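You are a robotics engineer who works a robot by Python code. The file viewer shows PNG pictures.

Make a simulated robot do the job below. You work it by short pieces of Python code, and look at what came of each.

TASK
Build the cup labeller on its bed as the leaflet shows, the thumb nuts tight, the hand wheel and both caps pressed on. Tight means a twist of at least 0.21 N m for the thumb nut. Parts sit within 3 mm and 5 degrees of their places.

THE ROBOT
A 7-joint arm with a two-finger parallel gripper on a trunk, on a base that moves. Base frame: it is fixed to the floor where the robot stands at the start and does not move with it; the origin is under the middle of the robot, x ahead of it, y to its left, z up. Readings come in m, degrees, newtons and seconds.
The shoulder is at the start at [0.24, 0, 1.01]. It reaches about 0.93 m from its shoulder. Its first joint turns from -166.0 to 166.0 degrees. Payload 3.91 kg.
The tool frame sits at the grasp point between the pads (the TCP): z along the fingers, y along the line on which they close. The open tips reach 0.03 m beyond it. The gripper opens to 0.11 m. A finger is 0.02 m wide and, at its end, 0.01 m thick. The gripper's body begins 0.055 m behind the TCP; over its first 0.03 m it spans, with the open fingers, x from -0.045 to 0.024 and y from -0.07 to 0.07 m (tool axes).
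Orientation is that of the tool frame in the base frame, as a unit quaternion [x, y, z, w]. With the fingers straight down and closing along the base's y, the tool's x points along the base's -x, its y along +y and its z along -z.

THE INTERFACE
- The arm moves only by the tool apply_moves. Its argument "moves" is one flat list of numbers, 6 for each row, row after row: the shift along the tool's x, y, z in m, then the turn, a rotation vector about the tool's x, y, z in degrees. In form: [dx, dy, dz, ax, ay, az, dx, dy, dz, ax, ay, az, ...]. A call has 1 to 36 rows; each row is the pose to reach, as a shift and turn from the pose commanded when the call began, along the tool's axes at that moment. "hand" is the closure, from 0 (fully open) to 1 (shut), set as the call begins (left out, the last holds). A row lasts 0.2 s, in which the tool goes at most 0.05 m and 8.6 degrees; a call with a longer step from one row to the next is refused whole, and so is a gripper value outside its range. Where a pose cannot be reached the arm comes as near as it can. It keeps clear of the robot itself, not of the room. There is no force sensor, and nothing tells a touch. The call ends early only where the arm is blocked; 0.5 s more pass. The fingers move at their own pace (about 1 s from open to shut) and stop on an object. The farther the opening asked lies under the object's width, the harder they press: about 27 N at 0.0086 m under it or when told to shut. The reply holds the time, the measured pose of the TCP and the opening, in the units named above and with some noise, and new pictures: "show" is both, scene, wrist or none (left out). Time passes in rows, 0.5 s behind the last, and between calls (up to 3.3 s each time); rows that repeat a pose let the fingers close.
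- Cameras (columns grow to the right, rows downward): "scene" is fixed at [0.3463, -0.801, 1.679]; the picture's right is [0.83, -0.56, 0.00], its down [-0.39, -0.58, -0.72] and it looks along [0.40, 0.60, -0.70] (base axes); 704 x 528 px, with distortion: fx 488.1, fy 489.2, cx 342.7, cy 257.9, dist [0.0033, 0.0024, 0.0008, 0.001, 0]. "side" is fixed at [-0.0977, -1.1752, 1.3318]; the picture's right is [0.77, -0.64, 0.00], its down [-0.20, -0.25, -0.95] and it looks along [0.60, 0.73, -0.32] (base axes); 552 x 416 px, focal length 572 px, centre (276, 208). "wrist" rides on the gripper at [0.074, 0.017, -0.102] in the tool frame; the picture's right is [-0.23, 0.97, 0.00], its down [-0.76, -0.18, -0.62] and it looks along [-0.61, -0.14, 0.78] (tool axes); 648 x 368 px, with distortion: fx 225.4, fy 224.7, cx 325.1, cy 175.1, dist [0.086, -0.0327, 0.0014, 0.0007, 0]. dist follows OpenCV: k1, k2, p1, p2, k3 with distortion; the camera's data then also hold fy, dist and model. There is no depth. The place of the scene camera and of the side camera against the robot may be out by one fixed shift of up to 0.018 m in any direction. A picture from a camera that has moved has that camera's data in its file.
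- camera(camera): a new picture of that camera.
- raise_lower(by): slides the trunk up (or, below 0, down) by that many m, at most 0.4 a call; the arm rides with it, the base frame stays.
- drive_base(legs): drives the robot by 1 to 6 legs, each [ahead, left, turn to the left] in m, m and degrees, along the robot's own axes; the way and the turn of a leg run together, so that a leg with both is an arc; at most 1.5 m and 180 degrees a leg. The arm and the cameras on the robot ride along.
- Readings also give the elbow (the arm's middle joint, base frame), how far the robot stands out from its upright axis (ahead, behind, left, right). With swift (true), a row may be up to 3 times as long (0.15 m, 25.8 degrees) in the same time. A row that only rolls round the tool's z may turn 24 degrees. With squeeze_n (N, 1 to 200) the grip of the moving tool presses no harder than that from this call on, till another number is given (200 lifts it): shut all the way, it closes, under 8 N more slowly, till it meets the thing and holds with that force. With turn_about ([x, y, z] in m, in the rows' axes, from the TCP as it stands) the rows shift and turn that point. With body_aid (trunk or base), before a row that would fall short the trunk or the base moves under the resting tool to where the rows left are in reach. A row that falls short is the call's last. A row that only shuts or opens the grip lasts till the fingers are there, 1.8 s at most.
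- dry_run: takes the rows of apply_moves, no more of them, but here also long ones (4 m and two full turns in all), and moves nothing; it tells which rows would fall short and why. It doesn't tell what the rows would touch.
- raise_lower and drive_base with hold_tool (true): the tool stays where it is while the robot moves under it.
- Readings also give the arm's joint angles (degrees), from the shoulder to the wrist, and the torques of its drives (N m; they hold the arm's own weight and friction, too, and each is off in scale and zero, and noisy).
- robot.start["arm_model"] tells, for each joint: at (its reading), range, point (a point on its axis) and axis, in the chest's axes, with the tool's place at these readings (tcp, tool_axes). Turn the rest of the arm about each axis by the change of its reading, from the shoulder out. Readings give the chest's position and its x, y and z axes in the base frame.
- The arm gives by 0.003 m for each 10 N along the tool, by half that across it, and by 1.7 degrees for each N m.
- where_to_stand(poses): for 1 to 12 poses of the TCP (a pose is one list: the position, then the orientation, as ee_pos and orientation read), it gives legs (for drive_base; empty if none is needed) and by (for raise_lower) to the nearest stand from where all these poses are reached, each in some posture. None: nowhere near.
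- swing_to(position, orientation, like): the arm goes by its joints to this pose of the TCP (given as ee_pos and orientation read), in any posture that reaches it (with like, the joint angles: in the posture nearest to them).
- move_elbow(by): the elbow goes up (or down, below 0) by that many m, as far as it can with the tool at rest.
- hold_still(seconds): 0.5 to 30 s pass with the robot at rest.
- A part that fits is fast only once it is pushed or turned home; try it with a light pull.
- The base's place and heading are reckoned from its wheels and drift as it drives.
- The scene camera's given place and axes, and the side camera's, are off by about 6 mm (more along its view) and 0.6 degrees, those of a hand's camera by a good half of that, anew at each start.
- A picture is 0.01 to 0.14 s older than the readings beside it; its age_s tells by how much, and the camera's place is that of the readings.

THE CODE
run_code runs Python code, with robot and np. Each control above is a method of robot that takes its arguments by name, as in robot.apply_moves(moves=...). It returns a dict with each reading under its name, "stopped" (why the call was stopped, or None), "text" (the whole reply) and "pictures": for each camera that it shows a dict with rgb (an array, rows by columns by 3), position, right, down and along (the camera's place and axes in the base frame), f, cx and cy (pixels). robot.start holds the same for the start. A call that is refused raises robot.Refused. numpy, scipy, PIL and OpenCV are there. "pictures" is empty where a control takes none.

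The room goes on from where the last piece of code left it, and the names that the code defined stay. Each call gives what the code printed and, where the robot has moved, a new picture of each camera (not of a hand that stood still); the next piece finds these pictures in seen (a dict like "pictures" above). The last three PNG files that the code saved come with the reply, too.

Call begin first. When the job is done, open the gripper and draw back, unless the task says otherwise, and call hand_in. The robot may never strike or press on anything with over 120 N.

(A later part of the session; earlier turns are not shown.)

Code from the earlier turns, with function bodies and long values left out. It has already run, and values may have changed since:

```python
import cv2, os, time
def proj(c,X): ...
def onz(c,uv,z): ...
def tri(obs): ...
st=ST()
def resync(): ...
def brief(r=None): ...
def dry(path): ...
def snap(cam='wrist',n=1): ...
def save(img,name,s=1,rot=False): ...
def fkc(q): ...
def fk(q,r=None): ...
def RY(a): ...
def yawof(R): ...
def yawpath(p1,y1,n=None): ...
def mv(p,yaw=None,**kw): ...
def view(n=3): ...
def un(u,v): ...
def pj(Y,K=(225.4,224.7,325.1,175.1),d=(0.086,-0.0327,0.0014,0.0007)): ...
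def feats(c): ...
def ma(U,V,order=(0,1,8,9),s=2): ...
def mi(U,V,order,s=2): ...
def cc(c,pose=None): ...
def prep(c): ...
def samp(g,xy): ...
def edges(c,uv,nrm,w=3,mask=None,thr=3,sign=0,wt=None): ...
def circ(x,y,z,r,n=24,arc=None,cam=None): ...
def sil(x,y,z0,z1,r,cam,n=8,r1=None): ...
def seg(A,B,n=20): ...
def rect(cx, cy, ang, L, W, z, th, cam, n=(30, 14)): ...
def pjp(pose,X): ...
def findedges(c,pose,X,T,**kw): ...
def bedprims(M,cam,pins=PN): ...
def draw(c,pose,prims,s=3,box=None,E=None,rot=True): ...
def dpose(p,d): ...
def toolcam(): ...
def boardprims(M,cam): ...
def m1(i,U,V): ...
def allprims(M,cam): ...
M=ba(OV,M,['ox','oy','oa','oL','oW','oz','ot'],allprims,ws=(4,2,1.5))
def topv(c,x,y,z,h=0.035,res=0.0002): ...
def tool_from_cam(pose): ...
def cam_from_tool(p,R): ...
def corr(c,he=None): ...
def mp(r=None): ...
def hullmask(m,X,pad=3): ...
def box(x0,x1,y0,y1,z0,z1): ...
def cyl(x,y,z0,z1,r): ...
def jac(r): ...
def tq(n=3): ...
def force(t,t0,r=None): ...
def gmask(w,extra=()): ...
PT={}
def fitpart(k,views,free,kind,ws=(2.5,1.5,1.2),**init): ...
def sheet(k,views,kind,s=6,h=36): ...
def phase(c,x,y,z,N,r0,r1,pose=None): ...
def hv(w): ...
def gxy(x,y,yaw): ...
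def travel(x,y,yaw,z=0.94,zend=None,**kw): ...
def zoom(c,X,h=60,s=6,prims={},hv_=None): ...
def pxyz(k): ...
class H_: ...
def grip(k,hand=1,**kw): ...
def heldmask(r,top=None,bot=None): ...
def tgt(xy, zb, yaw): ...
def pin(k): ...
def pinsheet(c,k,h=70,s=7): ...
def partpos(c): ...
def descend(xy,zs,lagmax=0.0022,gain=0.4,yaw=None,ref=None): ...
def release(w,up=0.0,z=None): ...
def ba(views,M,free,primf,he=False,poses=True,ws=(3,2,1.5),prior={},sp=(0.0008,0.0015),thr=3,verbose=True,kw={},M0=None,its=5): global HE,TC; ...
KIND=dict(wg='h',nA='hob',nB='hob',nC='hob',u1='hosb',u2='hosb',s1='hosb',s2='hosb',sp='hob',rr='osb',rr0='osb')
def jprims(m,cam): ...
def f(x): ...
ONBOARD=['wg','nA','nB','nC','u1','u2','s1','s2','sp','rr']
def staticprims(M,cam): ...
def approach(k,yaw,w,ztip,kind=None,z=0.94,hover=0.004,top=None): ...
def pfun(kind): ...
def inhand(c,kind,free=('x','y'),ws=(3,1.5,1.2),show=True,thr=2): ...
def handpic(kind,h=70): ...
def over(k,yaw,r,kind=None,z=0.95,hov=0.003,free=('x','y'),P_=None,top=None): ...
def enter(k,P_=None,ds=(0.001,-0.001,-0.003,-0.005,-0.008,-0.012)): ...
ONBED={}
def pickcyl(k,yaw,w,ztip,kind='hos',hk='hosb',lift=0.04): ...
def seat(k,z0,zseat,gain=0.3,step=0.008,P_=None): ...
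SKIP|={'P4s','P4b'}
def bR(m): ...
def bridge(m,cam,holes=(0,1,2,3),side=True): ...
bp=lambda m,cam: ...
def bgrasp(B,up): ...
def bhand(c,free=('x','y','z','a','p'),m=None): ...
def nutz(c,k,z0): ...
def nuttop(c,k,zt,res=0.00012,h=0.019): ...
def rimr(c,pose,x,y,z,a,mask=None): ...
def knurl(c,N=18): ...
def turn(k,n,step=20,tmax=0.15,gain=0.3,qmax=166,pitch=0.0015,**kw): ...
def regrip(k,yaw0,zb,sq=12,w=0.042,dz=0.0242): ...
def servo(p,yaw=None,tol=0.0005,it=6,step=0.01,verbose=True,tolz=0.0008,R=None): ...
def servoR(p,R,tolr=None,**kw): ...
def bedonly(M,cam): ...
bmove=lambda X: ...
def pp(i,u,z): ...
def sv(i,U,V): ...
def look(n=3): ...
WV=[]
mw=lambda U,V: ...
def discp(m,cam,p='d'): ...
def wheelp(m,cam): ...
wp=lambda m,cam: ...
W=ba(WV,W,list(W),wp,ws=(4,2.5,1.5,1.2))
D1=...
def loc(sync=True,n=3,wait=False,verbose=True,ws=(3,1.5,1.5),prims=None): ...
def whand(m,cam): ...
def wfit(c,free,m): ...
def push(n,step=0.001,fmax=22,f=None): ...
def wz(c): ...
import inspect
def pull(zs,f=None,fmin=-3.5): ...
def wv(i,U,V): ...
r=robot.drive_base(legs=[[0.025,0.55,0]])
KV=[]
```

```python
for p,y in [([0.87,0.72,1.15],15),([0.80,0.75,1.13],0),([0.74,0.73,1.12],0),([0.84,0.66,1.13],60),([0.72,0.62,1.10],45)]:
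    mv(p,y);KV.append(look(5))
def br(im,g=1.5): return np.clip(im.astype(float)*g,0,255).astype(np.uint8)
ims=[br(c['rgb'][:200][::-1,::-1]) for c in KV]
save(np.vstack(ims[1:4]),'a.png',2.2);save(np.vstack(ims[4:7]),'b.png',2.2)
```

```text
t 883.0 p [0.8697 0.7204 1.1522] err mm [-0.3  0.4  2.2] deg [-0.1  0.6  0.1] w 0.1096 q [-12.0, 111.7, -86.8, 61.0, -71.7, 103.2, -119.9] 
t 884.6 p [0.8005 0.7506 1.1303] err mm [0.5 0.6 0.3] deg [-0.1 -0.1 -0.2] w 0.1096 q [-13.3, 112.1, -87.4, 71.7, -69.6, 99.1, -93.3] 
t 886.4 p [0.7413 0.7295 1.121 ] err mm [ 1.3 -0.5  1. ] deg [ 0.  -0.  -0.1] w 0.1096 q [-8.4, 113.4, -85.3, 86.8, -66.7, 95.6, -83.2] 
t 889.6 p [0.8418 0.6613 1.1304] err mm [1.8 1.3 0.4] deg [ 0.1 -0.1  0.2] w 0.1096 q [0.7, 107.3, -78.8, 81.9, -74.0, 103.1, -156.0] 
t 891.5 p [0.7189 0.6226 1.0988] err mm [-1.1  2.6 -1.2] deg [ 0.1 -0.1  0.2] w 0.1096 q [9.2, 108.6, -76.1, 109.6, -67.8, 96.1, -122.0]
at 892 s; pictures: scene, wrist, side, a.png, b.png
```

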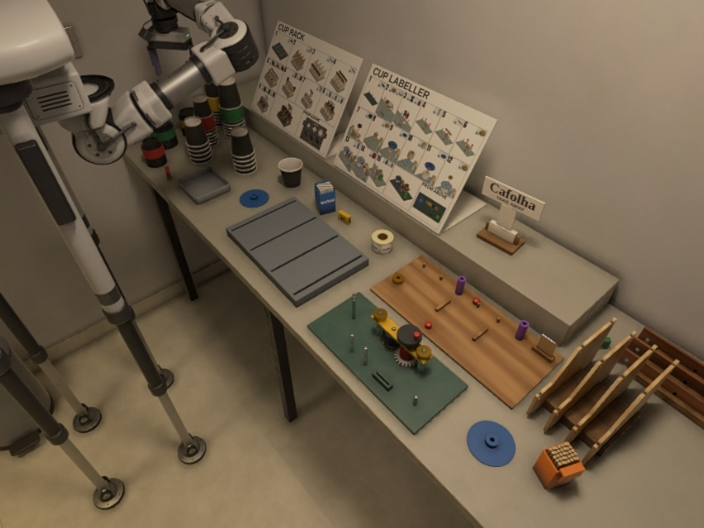

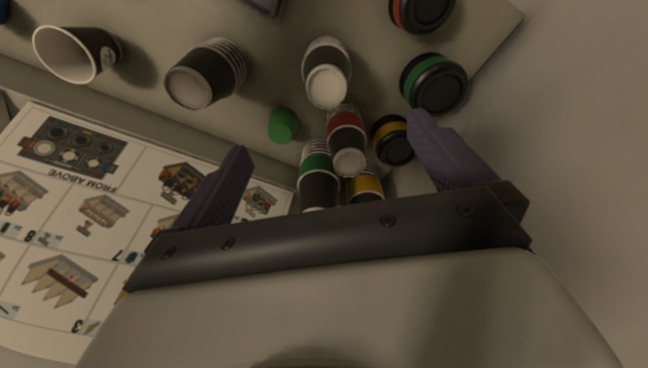

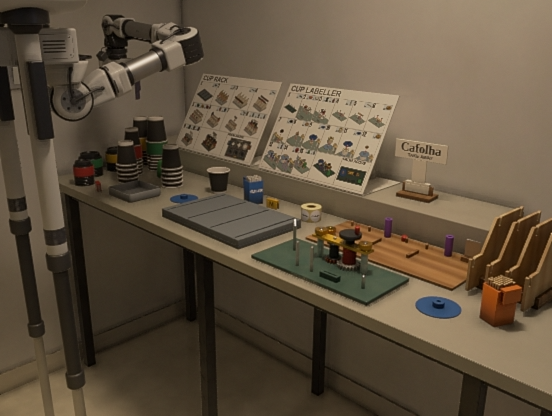

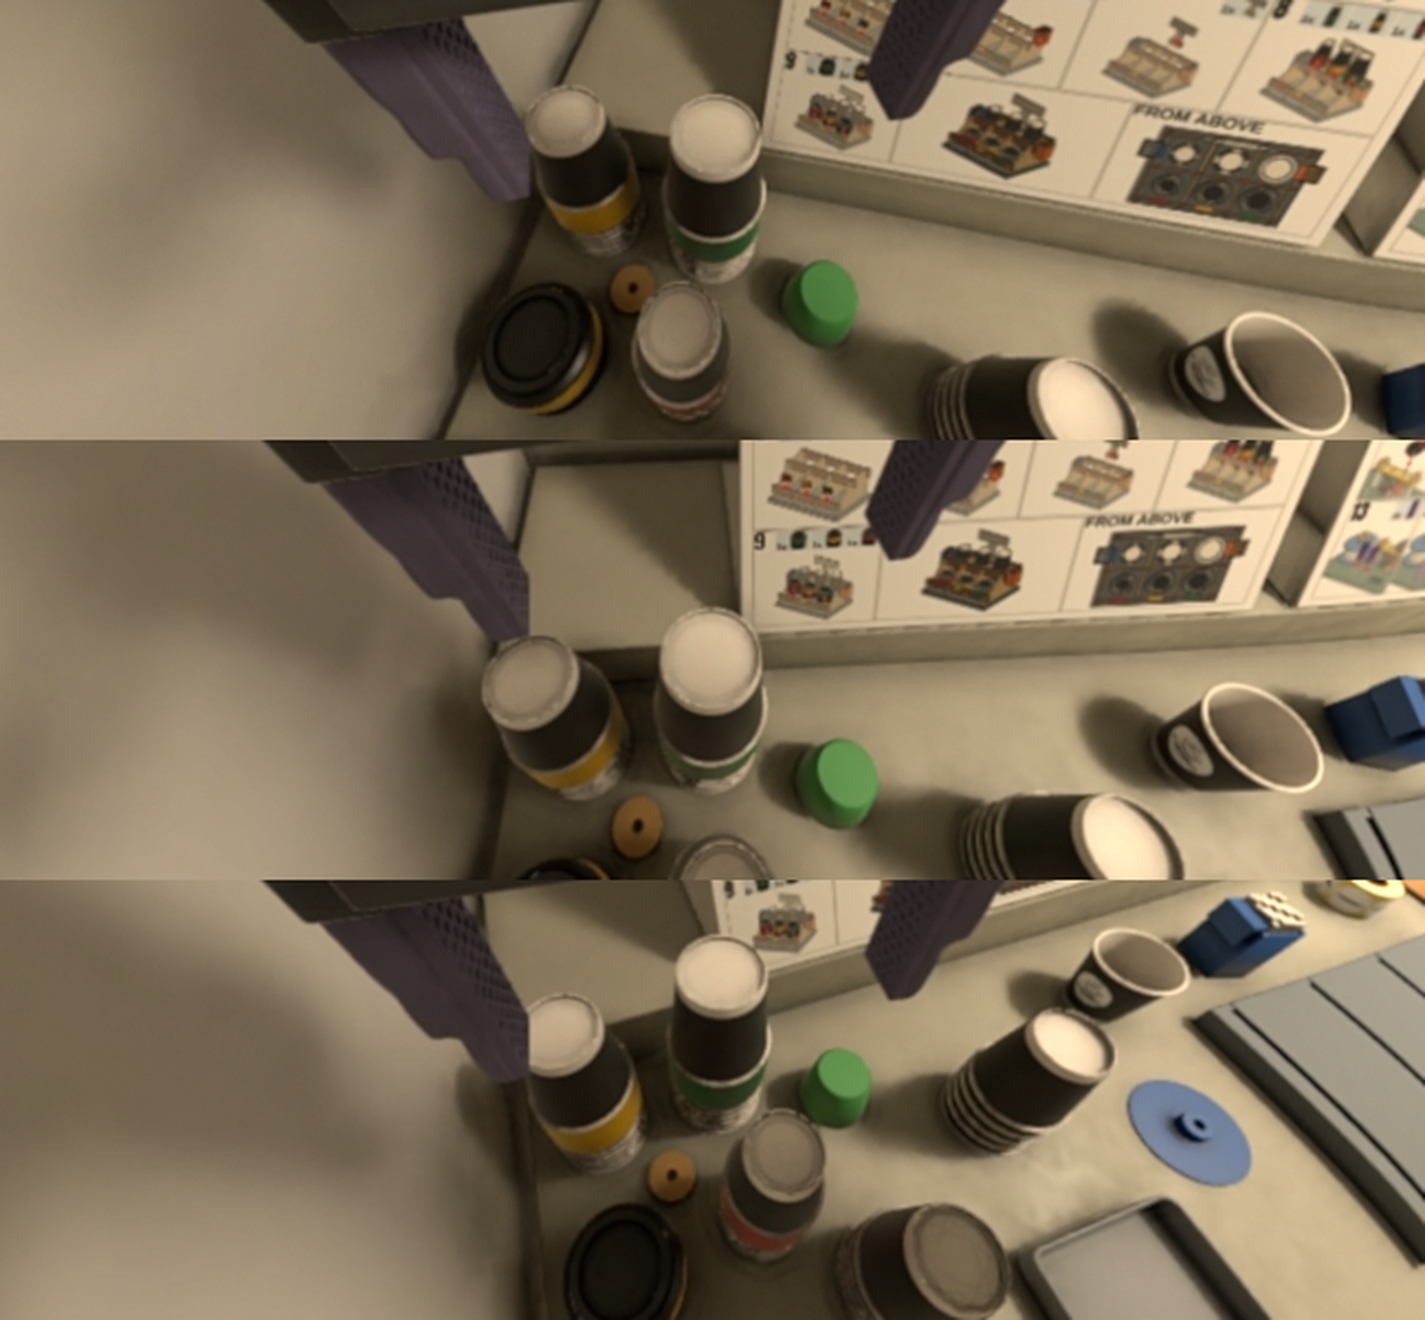

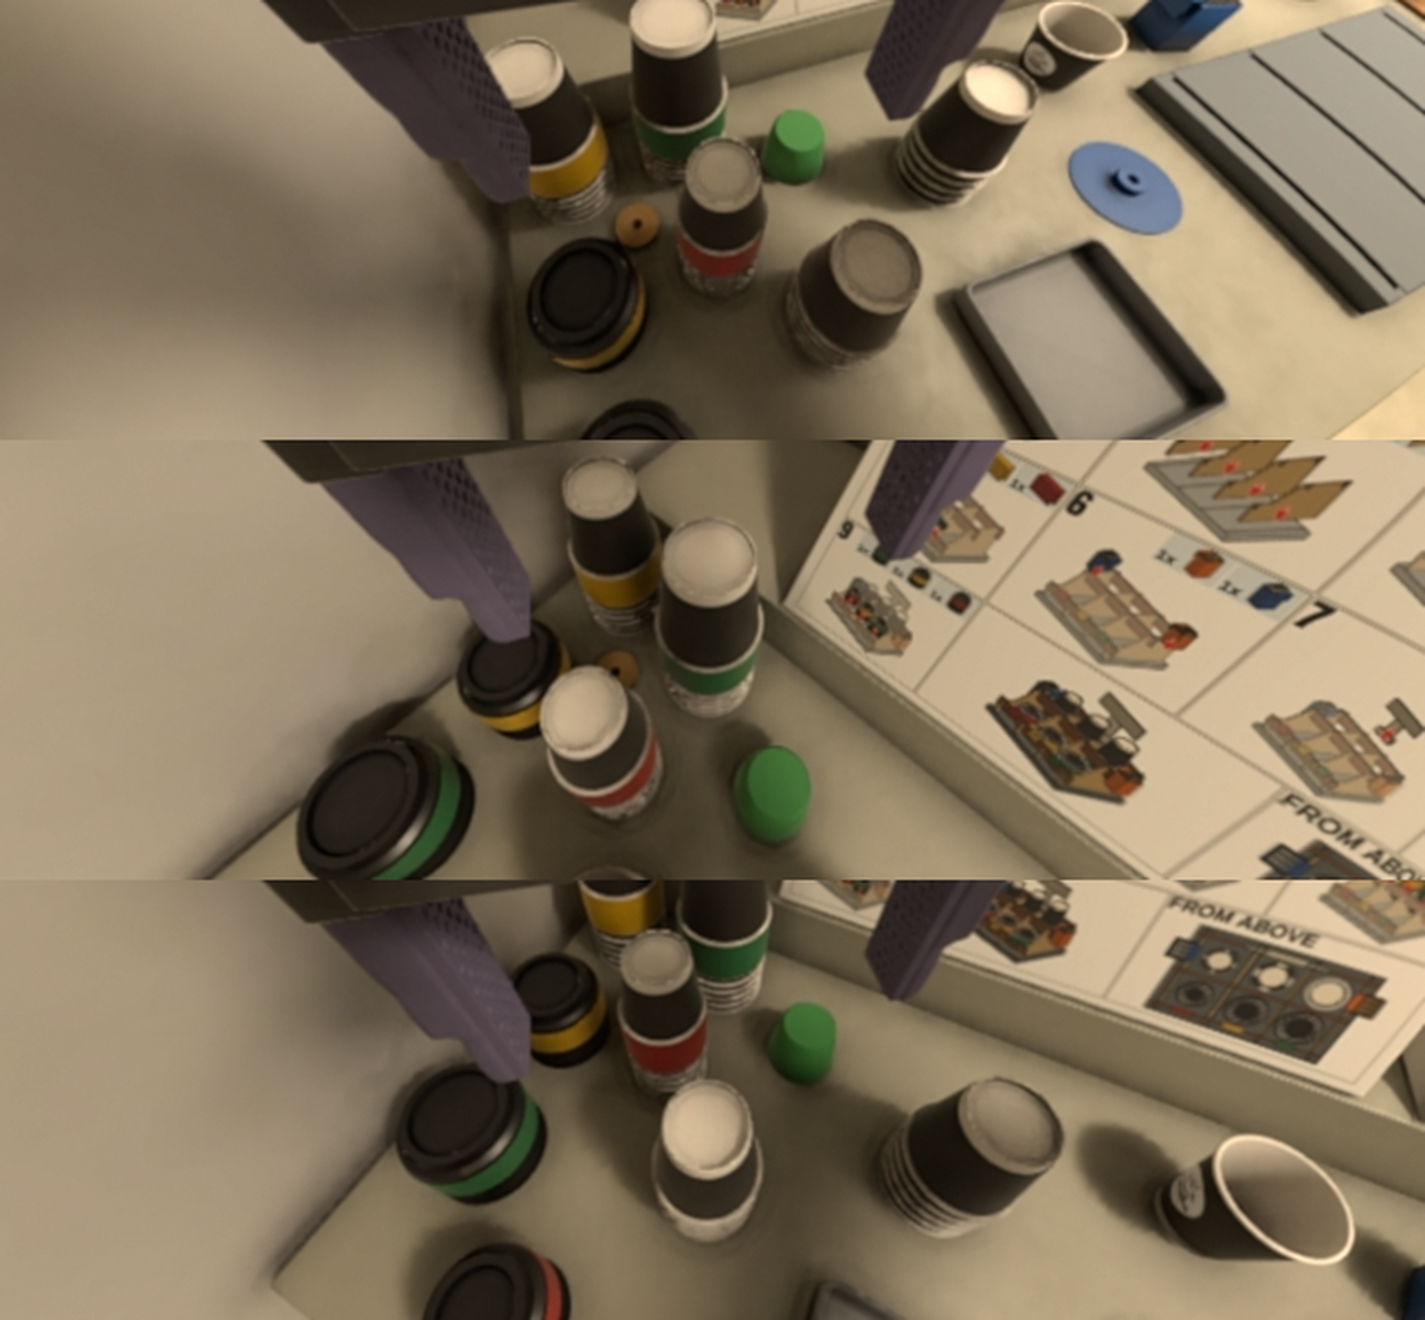

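```python
def kv(i,U,V): return cc(KV[i]),(647-((U+.5)/2.2-.5),199-((V%440+.5)/2.2-.5))
OBS=dict(wa=[(1,633,288),(2,638,826),(3,672,1175),(4,637,224),(5,617,671)],
Y=[(1,566,122),(2,531,682),(3,563,1033),(4,524,70),(5,599,488)],
Gs=[(1,715,138),(2,710,660),(3,721,974),(4,672,22),(5,709,562)],
Rs=[(1,680,331),(3,783,1156),(4,723,174),(5,584,712),(6,656,963)],
Ly=[(1,533,340),(3,615,1272),(4,580,292),(5,508,665),(6,551,986)],
Lg=[(5,362,807),(6,462,1117)],
S2=[(3,957,1265),(4,876,266),(6,707,1124)],
S1=[(1,1080,408),(2,1125,846),(3,1070,1045),(4,998,92),(6,1010,1124)],
co=[(1,826,290),(2,843,772),(3,841,1074),(4,800,131),(5,777,781),(6,811,1026)],
d2=[(3,1199,1123),(4,1133,179)],cup=[(1,1275,372),(2,1262,737),(3,1140,963),(6,1280,1200)])
K={}
for k,o in OBS.items():
    K[k],res=tri([kv(*a) for a in o]);print(k,K[k],np.abs(res).max())
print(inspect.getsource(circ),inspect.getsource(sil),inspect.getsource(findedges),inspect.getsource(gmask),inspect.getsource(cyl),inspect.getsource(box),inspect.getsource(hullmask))
```

```text
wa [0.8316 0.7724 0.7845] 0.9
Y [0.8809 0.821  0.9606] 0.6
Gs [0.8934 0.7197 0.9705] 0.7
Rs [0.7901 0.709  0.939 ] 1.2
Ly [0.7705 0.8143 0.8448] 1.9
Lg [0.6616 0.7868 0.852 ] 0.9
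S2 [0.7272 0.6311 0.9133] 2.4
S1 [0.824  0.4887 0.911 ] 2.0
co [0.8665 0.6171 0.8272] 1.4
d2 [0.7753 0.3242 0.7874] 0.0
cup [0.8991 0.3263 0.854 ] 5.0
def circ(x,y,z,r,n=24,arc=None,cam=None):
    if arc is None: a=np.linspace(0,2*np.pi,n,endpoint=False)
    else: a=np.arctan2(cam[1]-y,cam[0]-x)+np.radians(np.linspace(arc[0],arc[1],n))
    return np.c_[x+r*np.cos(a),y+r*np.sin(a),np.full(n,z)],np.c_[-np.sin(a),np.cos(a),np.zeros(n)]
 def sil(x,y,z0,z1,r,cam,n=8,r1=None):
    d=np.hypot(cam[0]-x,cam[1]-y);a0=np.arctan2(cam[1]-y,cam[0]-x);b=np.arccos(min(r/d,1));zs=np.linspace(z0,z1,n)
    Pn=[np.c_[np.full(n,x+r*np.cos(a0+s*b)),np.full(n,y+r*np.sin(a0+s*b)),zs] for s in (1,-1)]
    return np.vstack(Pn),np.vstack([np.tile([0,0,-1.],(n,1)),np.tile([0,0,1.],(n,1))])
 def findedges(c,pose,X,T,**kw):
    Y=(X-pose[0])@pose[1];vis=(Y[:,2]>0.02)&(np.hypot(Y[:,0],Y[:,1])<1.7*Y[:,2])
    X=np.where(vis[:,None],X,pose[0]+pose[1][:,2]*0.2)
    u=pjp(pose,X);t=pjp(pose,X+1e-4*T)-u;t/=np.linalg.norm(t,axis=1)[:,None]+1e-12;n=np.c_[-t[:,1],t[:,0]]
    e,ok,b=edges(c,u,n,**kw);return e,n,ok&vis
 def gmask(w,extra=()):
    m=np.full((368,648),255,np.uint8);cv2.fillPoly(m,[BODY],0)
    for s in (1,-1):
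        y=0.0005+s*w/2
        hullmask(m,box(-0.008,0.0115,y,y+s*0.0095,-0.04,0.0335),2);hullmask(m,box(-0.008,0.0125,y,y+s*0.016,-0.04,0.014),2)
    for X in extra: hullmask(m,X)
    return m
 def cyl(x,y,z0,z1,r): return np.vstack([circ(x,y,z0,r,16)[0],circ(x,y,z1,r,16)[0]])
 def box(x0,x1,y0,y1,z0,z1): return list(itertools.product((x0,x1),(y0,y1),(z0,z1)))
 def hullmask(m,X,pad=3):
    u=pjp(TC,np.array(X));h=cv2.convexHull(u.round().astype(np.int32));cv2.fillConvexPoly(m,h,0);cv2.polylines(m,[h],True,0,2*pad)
at 892 s; pictures: none, as the robot has not moved
```

```python
KM={}
for k,r in dict(wa=0.017,Y=0.023,Gs=0.026,Rs=0.020,S2=0.025,S1=0.025,co=0.018).items():
    KM.update({k+'x':K[k][0],k+'y':K[k][1],k+'z':K[k][2],k+'r':r})
def ktop(m,cam): return {k:circ(m[k+'x'],m[k+'y'],m[k+'z'],m[k+'r'],24) for k in ('wa','Y','Gs','Rs','S2','S1','co')}
KM=ba(KV[1:],KM,list(KM),ktop,ws=(3,2,1.5),thr=2,sp=(0.001,0.002))
print([np.round(c['d']*1e3,1) for c in KV[1:]])
RB=dict(Y=0.036,Gs=0.040,Rs=0.032,S2=0.04,S1=0.04,co=0.028)
def kall(m,cam):
    o=ktop(m,cam)
    for k,r in RB.items(): o[k+'b']=circ(m[k+'x'],m[k+'y'],0.777,r,24,arc=(-100,100),cam=cam)
    return o
def dr(c,f,m,box=(200,0,500,170),s=4.5):
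    return br(draw(c,c['pose'],f(m,c['pose'][0]),s,box=box),1.5)
save(np.vstack([dr(KV[4],kall,KM),dr(KV[6],kall,KM)]),'a.png');save(np.vstack([dr(KV[3],kall,KM),dr(KV[5],kall,KM,(200,20,500,190))]),'b.png')
```

```text
n 746 med px 0.20 wax=0.8314(0.84) way=0.7726(0.76) waz=0.7855(2.71) war=0.0185(0.12) Yx=0.8835(0.97) Yy=0.8235(0.89) Yz=0.9536(1.58) Yr=0.0260(0.16) Gsx=0.8930(0.99) Gsy=0.7204(0.52) Gsz=0.9741(1.43) Gsr=0.0265(0.15) Rsx=0.7908(0.58) Rsy=0.7089(0.50) Rsz=0.9363(1.58) Rsr=0.0227(0.12) S2x=0.7288(0.50) S2y=0.6304(0.56) S2z=0.9111(1.71) S2r=0.0264(0.15) S1x=0.8238(0.78) S1y=0.4891(1.18) S1z=0.9091(1.89) S1r=0.0259(0.16) cox=0.8663(0.96) coy=0.6163(0.66) coz=0.8313(2.35) cor=0.0217(0.14)
[array([ 0.5,  0.1,  0.6,  1.1, -0.9, -0.7]), array([ 0.1, -0.1,  0.2, -1.1,  1.8, -0.7]), array([ 0.4, -0.5, -0.2, -0.4,  1.2, -0.7]), array([-0.3,  0. , -0.8, -1. ,  0. ,  0.5]), array([-0.3, -0.2,  0.5,  1.9, -0.2,  1.9]), array([-0.5,  0.6, -0.3, -0.5, -0.7, -0.1])]
at 892 s; pictures: a.png, b.png
```

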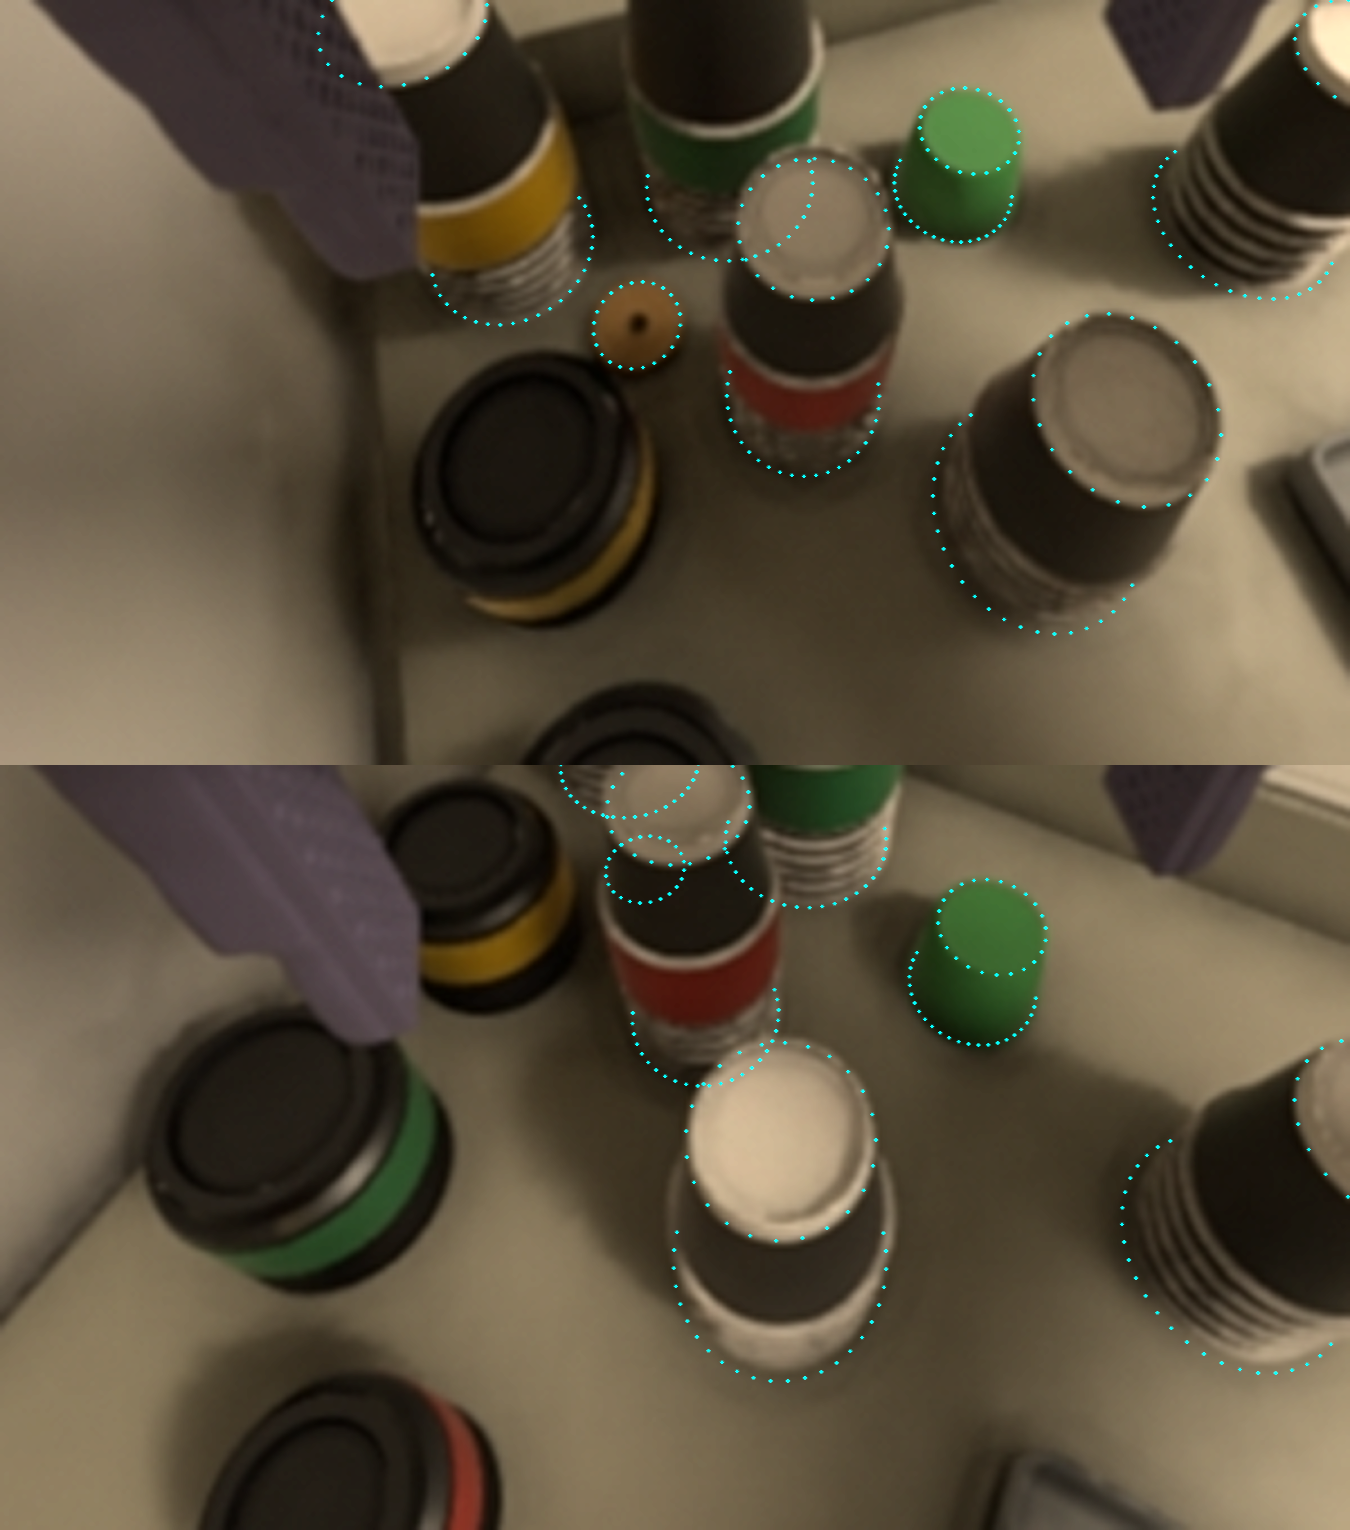

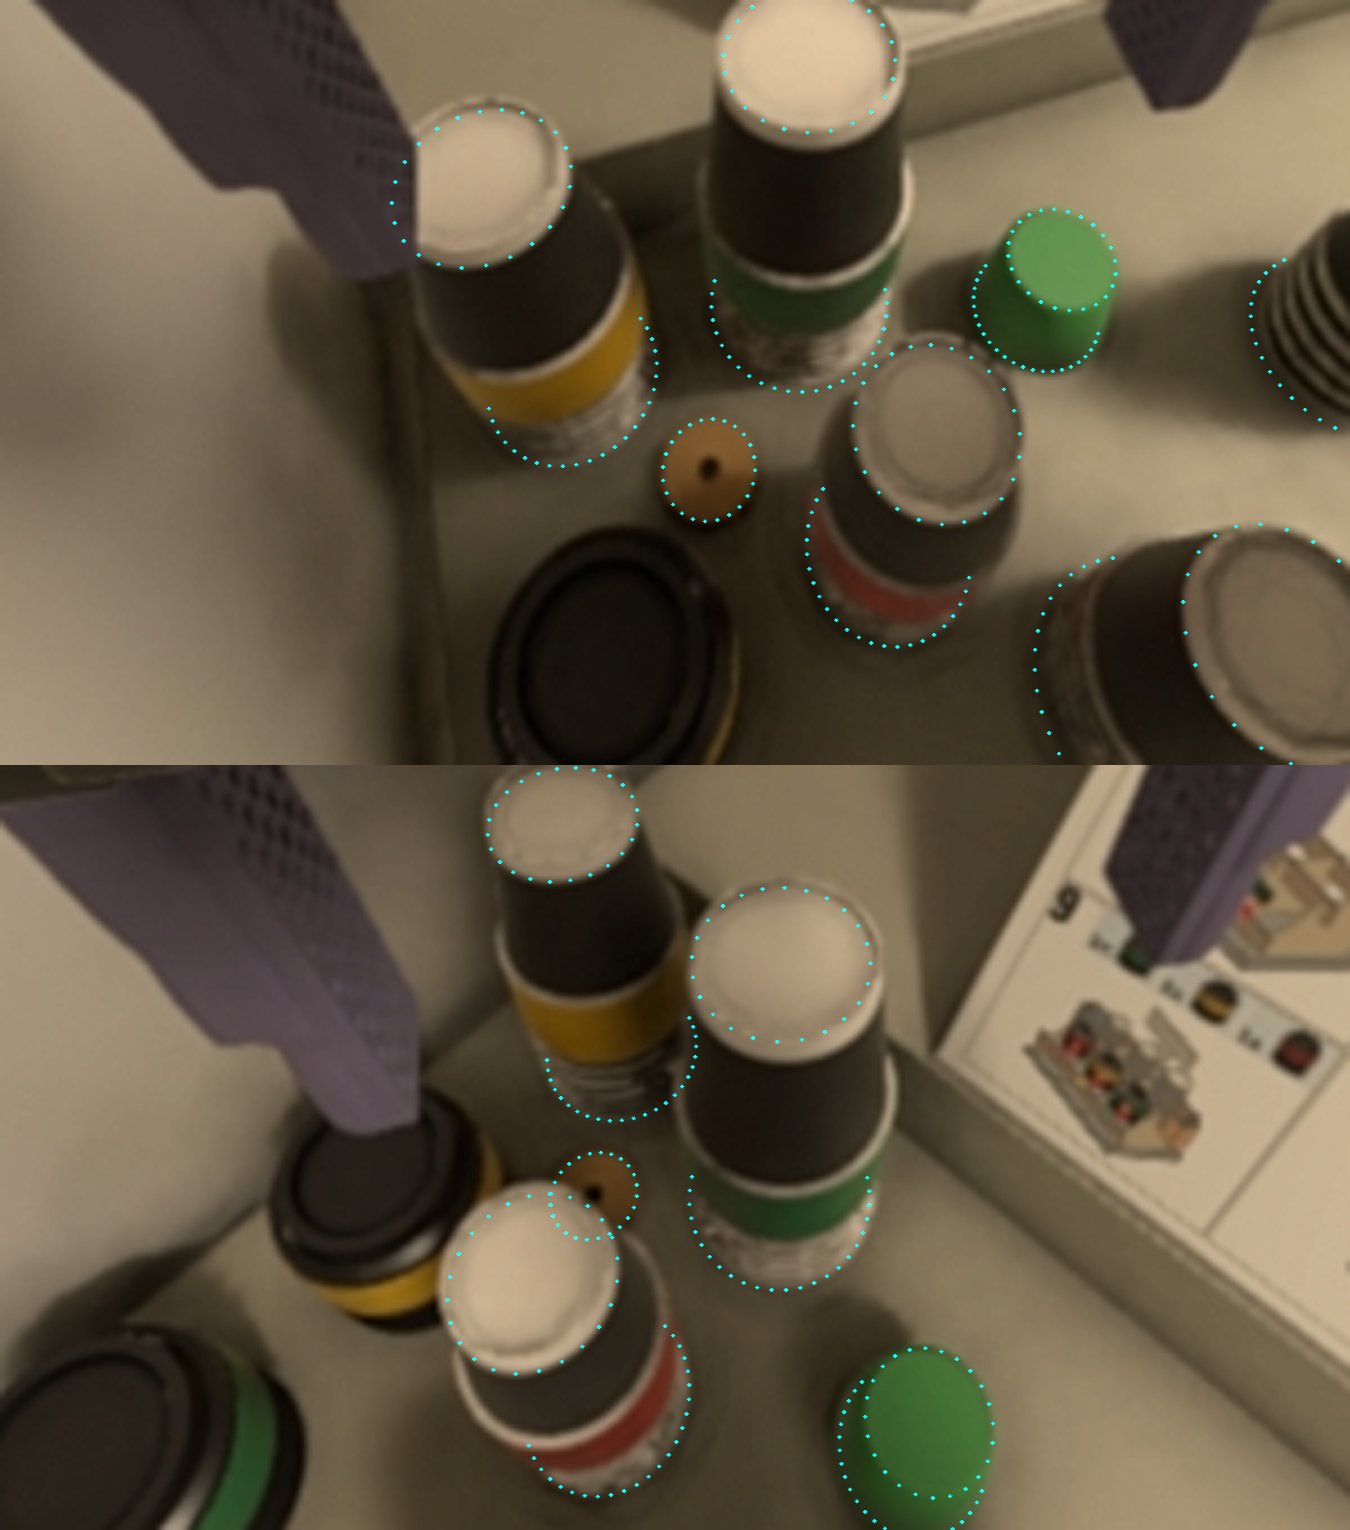

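```python
mv([0.70,0.30,1.10],0,quiet=True)
dry(([0.66,-0.20,1.02],RY(-37)))
mv([0.66,-0.20,1.04],-37)
c=look(5);GV=[(snap('side',8),snap('scene',8),c['tool'])]
def gpic(g,boxes=[],s=5):
    out=[]
    for cam in g[:2]:
        p,R=g[2];u=proj(cam,p+R@np.array([0.01,0,-0.11]));h=110 if cam['rgb'].shape[0]>500 else 110
        x0,y0=int(max(0,u[0]-h*0.7)),int(max(0,u[1]-h));im=cv2.resize(br(cam['rgb'][y0:y0+2*h,x0:x0+int(1.4*h)],1.5),None,fx=s,fy=s,interpolation=cv2.INTER_CUBIC)
        for B_ in boxes:
            X=np.array(B_)@R.T+p;U=(np.array([proj(cam,x) for x in X])-[x0,y0]+.5)*s
            for i in range(8):
                for j in (1,2,4):
                    if not i&j: cv2.line(im,tuple(U[i].astype(int)),tuple(U[i|j].astype(int)),(0,255,255),1,cv2.LINE_AA)
        out.append(im)
    hh=min(o.shape[0] for o in out);return np.hstack([o[:hh] for o in out])
BX=[box(-0.045,0.024,-0.07,0.07,-0.085,-0.055),box(0.06,0.09,0.002,0.032,-0.125,-0.095),box(-0.01,0.01,-0.065,-0.055,-0.055,0.034),box(-0.01,0.01,0.055,0.065,-0.055,0.034)]
save(gpic(GV[0],BX),'a.png');save(gpic(GV[0]),'b.png')
```

```text
every row is in reach
t 897.9 p [ 0.6579 -0.2     1.0337] err mm [-2.1  0.  -6.3] deg [ 0.1  0.1 -0.2] w 0.1096 q [110.4, 96.9, -80.8, 91.1, -82.7, 99.1, -161.8]
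at 898 s; pictures: scene, wrist, side, a.png, b.png
```

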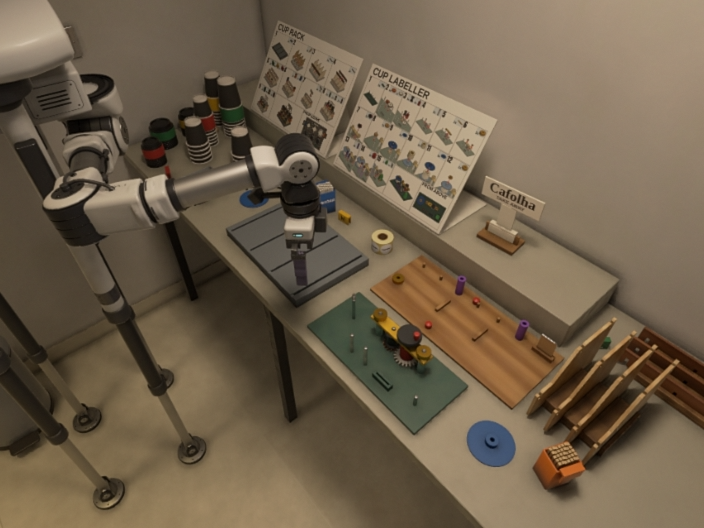

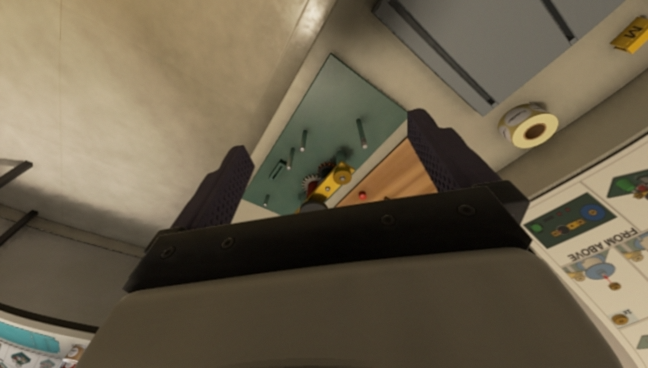

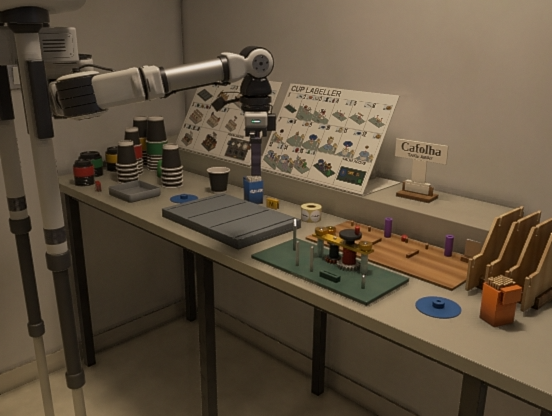

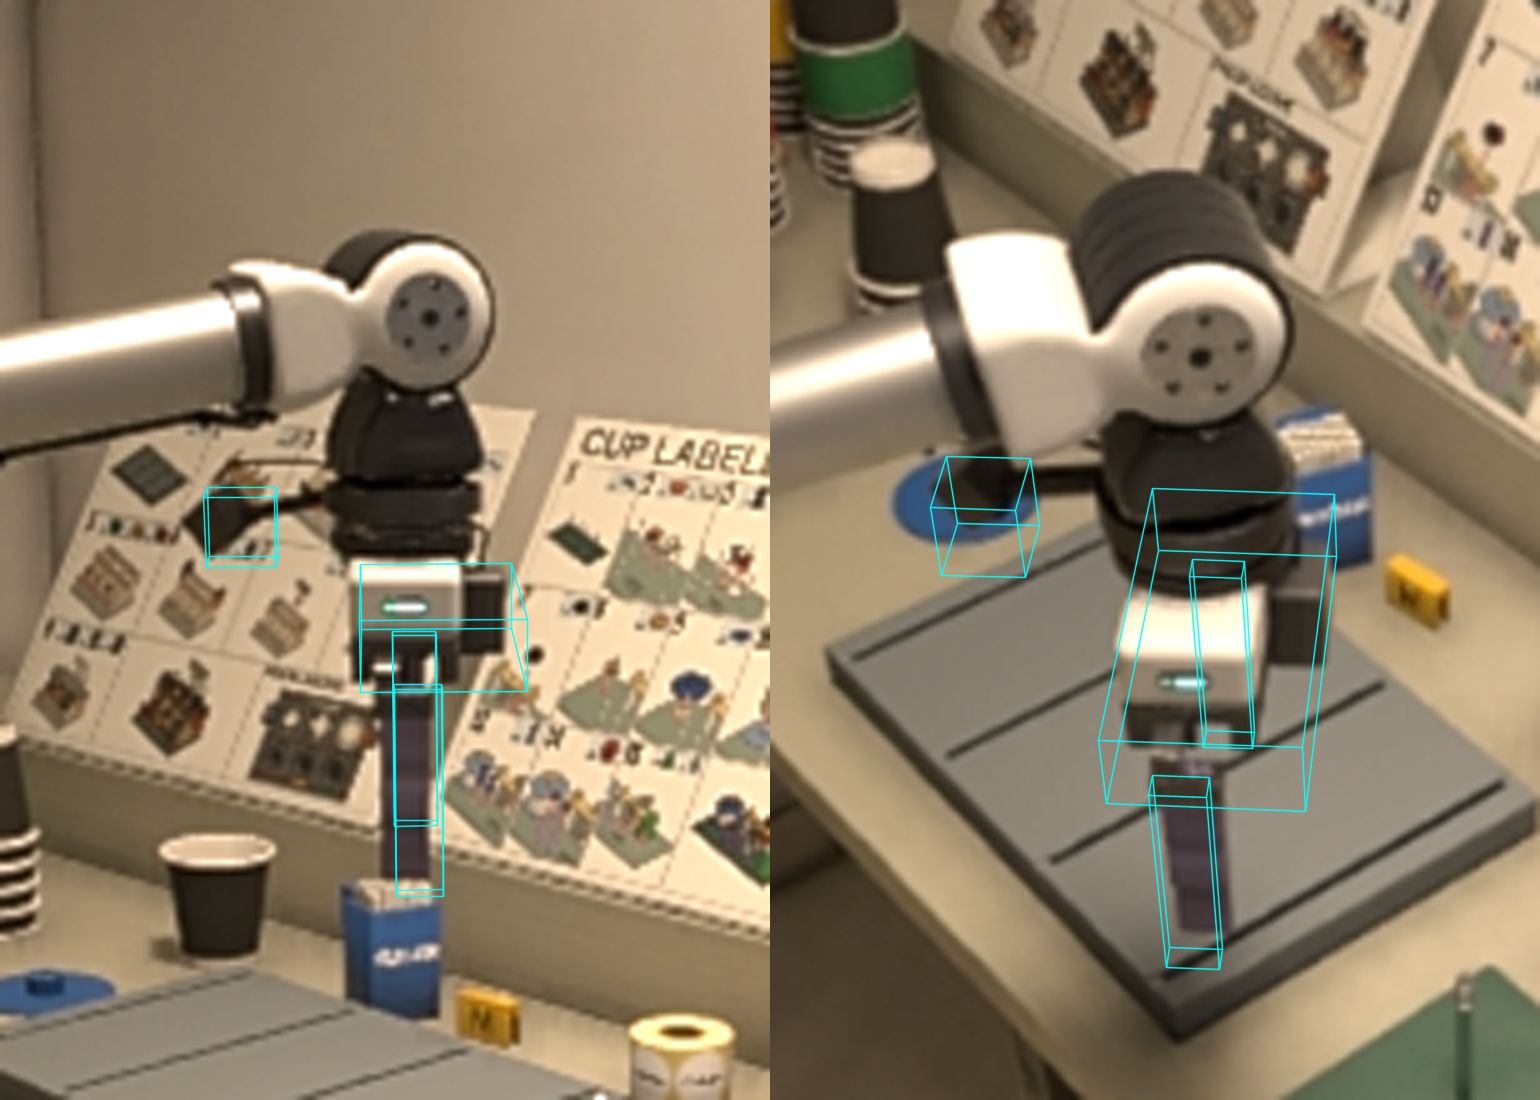

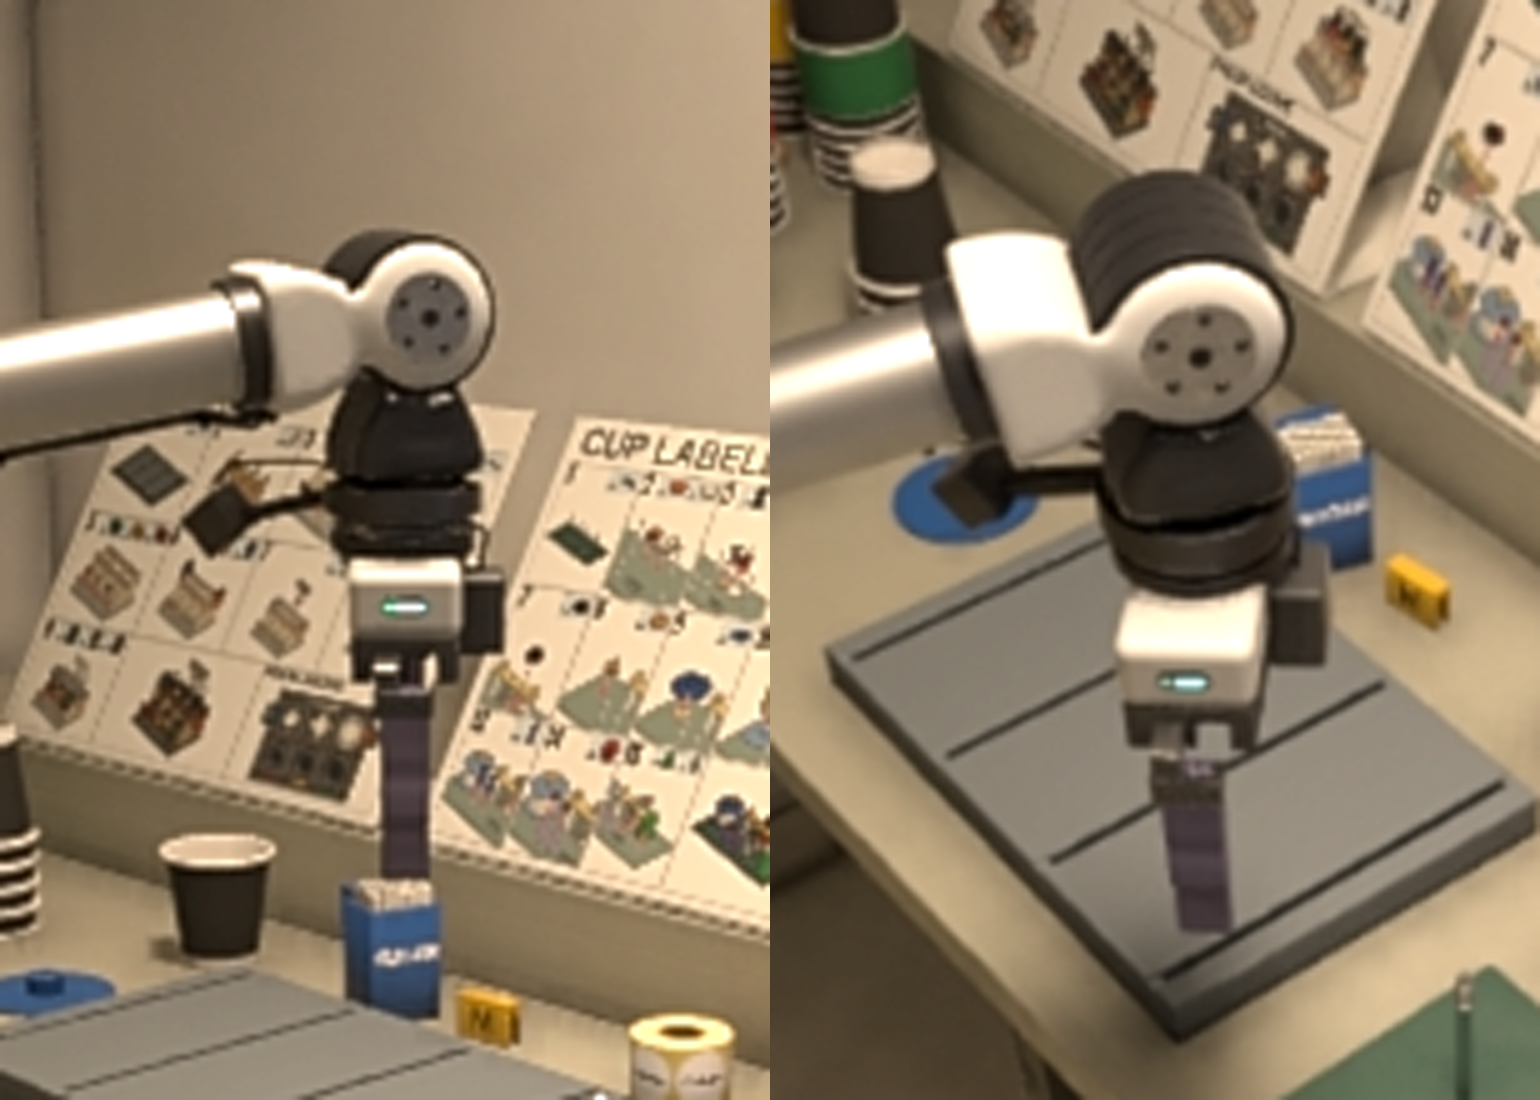

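```python
KM.update(Lyx=0.7705,Lyy=0.8143,Lyz=0.835,Lyr=0.038,Lgx=0.6616,Lgy=0.7868,Lgz=0.842,Lgr=0.043,Lyb=0.038,Lgb=0.043)
def lids(m,cam):
    o={}
    for k in ('Ly','Lg'):
        o[k+'f']=circ(m[k+'x'],m[k+'y'],m[k+'z'],m[k+'r'],24,arc=(100,260),cam=cam)
        o[k+'n']=circ(m[k+'x'],m[k+'y'],0.777,m[k+'b'],24,arc=(-70,70),cam=cam)
    return o
KM=ba(KV[1:],KM,['Lyx','Lyy','Lyz','Lyr','Lyb','Lgx','Lgy','Lgz','Lgr','Lgb'],lids,poses=False,ws=(4,3,2,1.5),thr=1.5)
def lids2(m,cam):
    o=lids(m,cam)
    for k in ('Ly','Lg'): o[k+'t']=circ(m[k+'x'],m[k+'y'],K[k][2],m[k+'r']*0.8,24)
    return o
save(np.vstack([dr(KV[4],lids2,KM,(300,0,500,120),6),dr(KV[6],lids2,KM,(320,50,520,170),6)]),'a.png');save(np.vstack([dr(KV[1],lids2,KM,(300,0,500,120),6),dr(KV[5],lids2,KM,(330,0,530,130),6)]),'b.png')
for a in [(6,275,1283),(6,385,1150),(5,205,878),(5,455,680),(4,520,430),(4,505,215),(1,442,437),(1,535,220)]: print(onz(*kv(*a),0.775))
```

```text
n 284 med px 0.15 Lyx=0.7701(0.07) Lyy=0.8116(0.11) Lyz=0.8473(0.46) Lyr=0.0370(0.14) Lyb=0.0384(0.11) Lgx=0.6621(0.11) Lgy=0.7906(0.21) Lgz=0.8489(0.57) Lgr=0.0393(0.23) Lgb=0.0414(0.17)
[0.5245 0.8466 0.775 ]
[0.616  0.8604 0.775 ]
[0.5399 0.856  0.775 ]
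[0.7259 0.868  0.775 ]
[0.712  0.8706 0.775 ]
[0.8713 0.8868 0.775 ]
[0.7004 0.8699 0.775 ]
[0.8622 0.8875 0.775 ]
at 898 s; pictures: a.png, b.png
```

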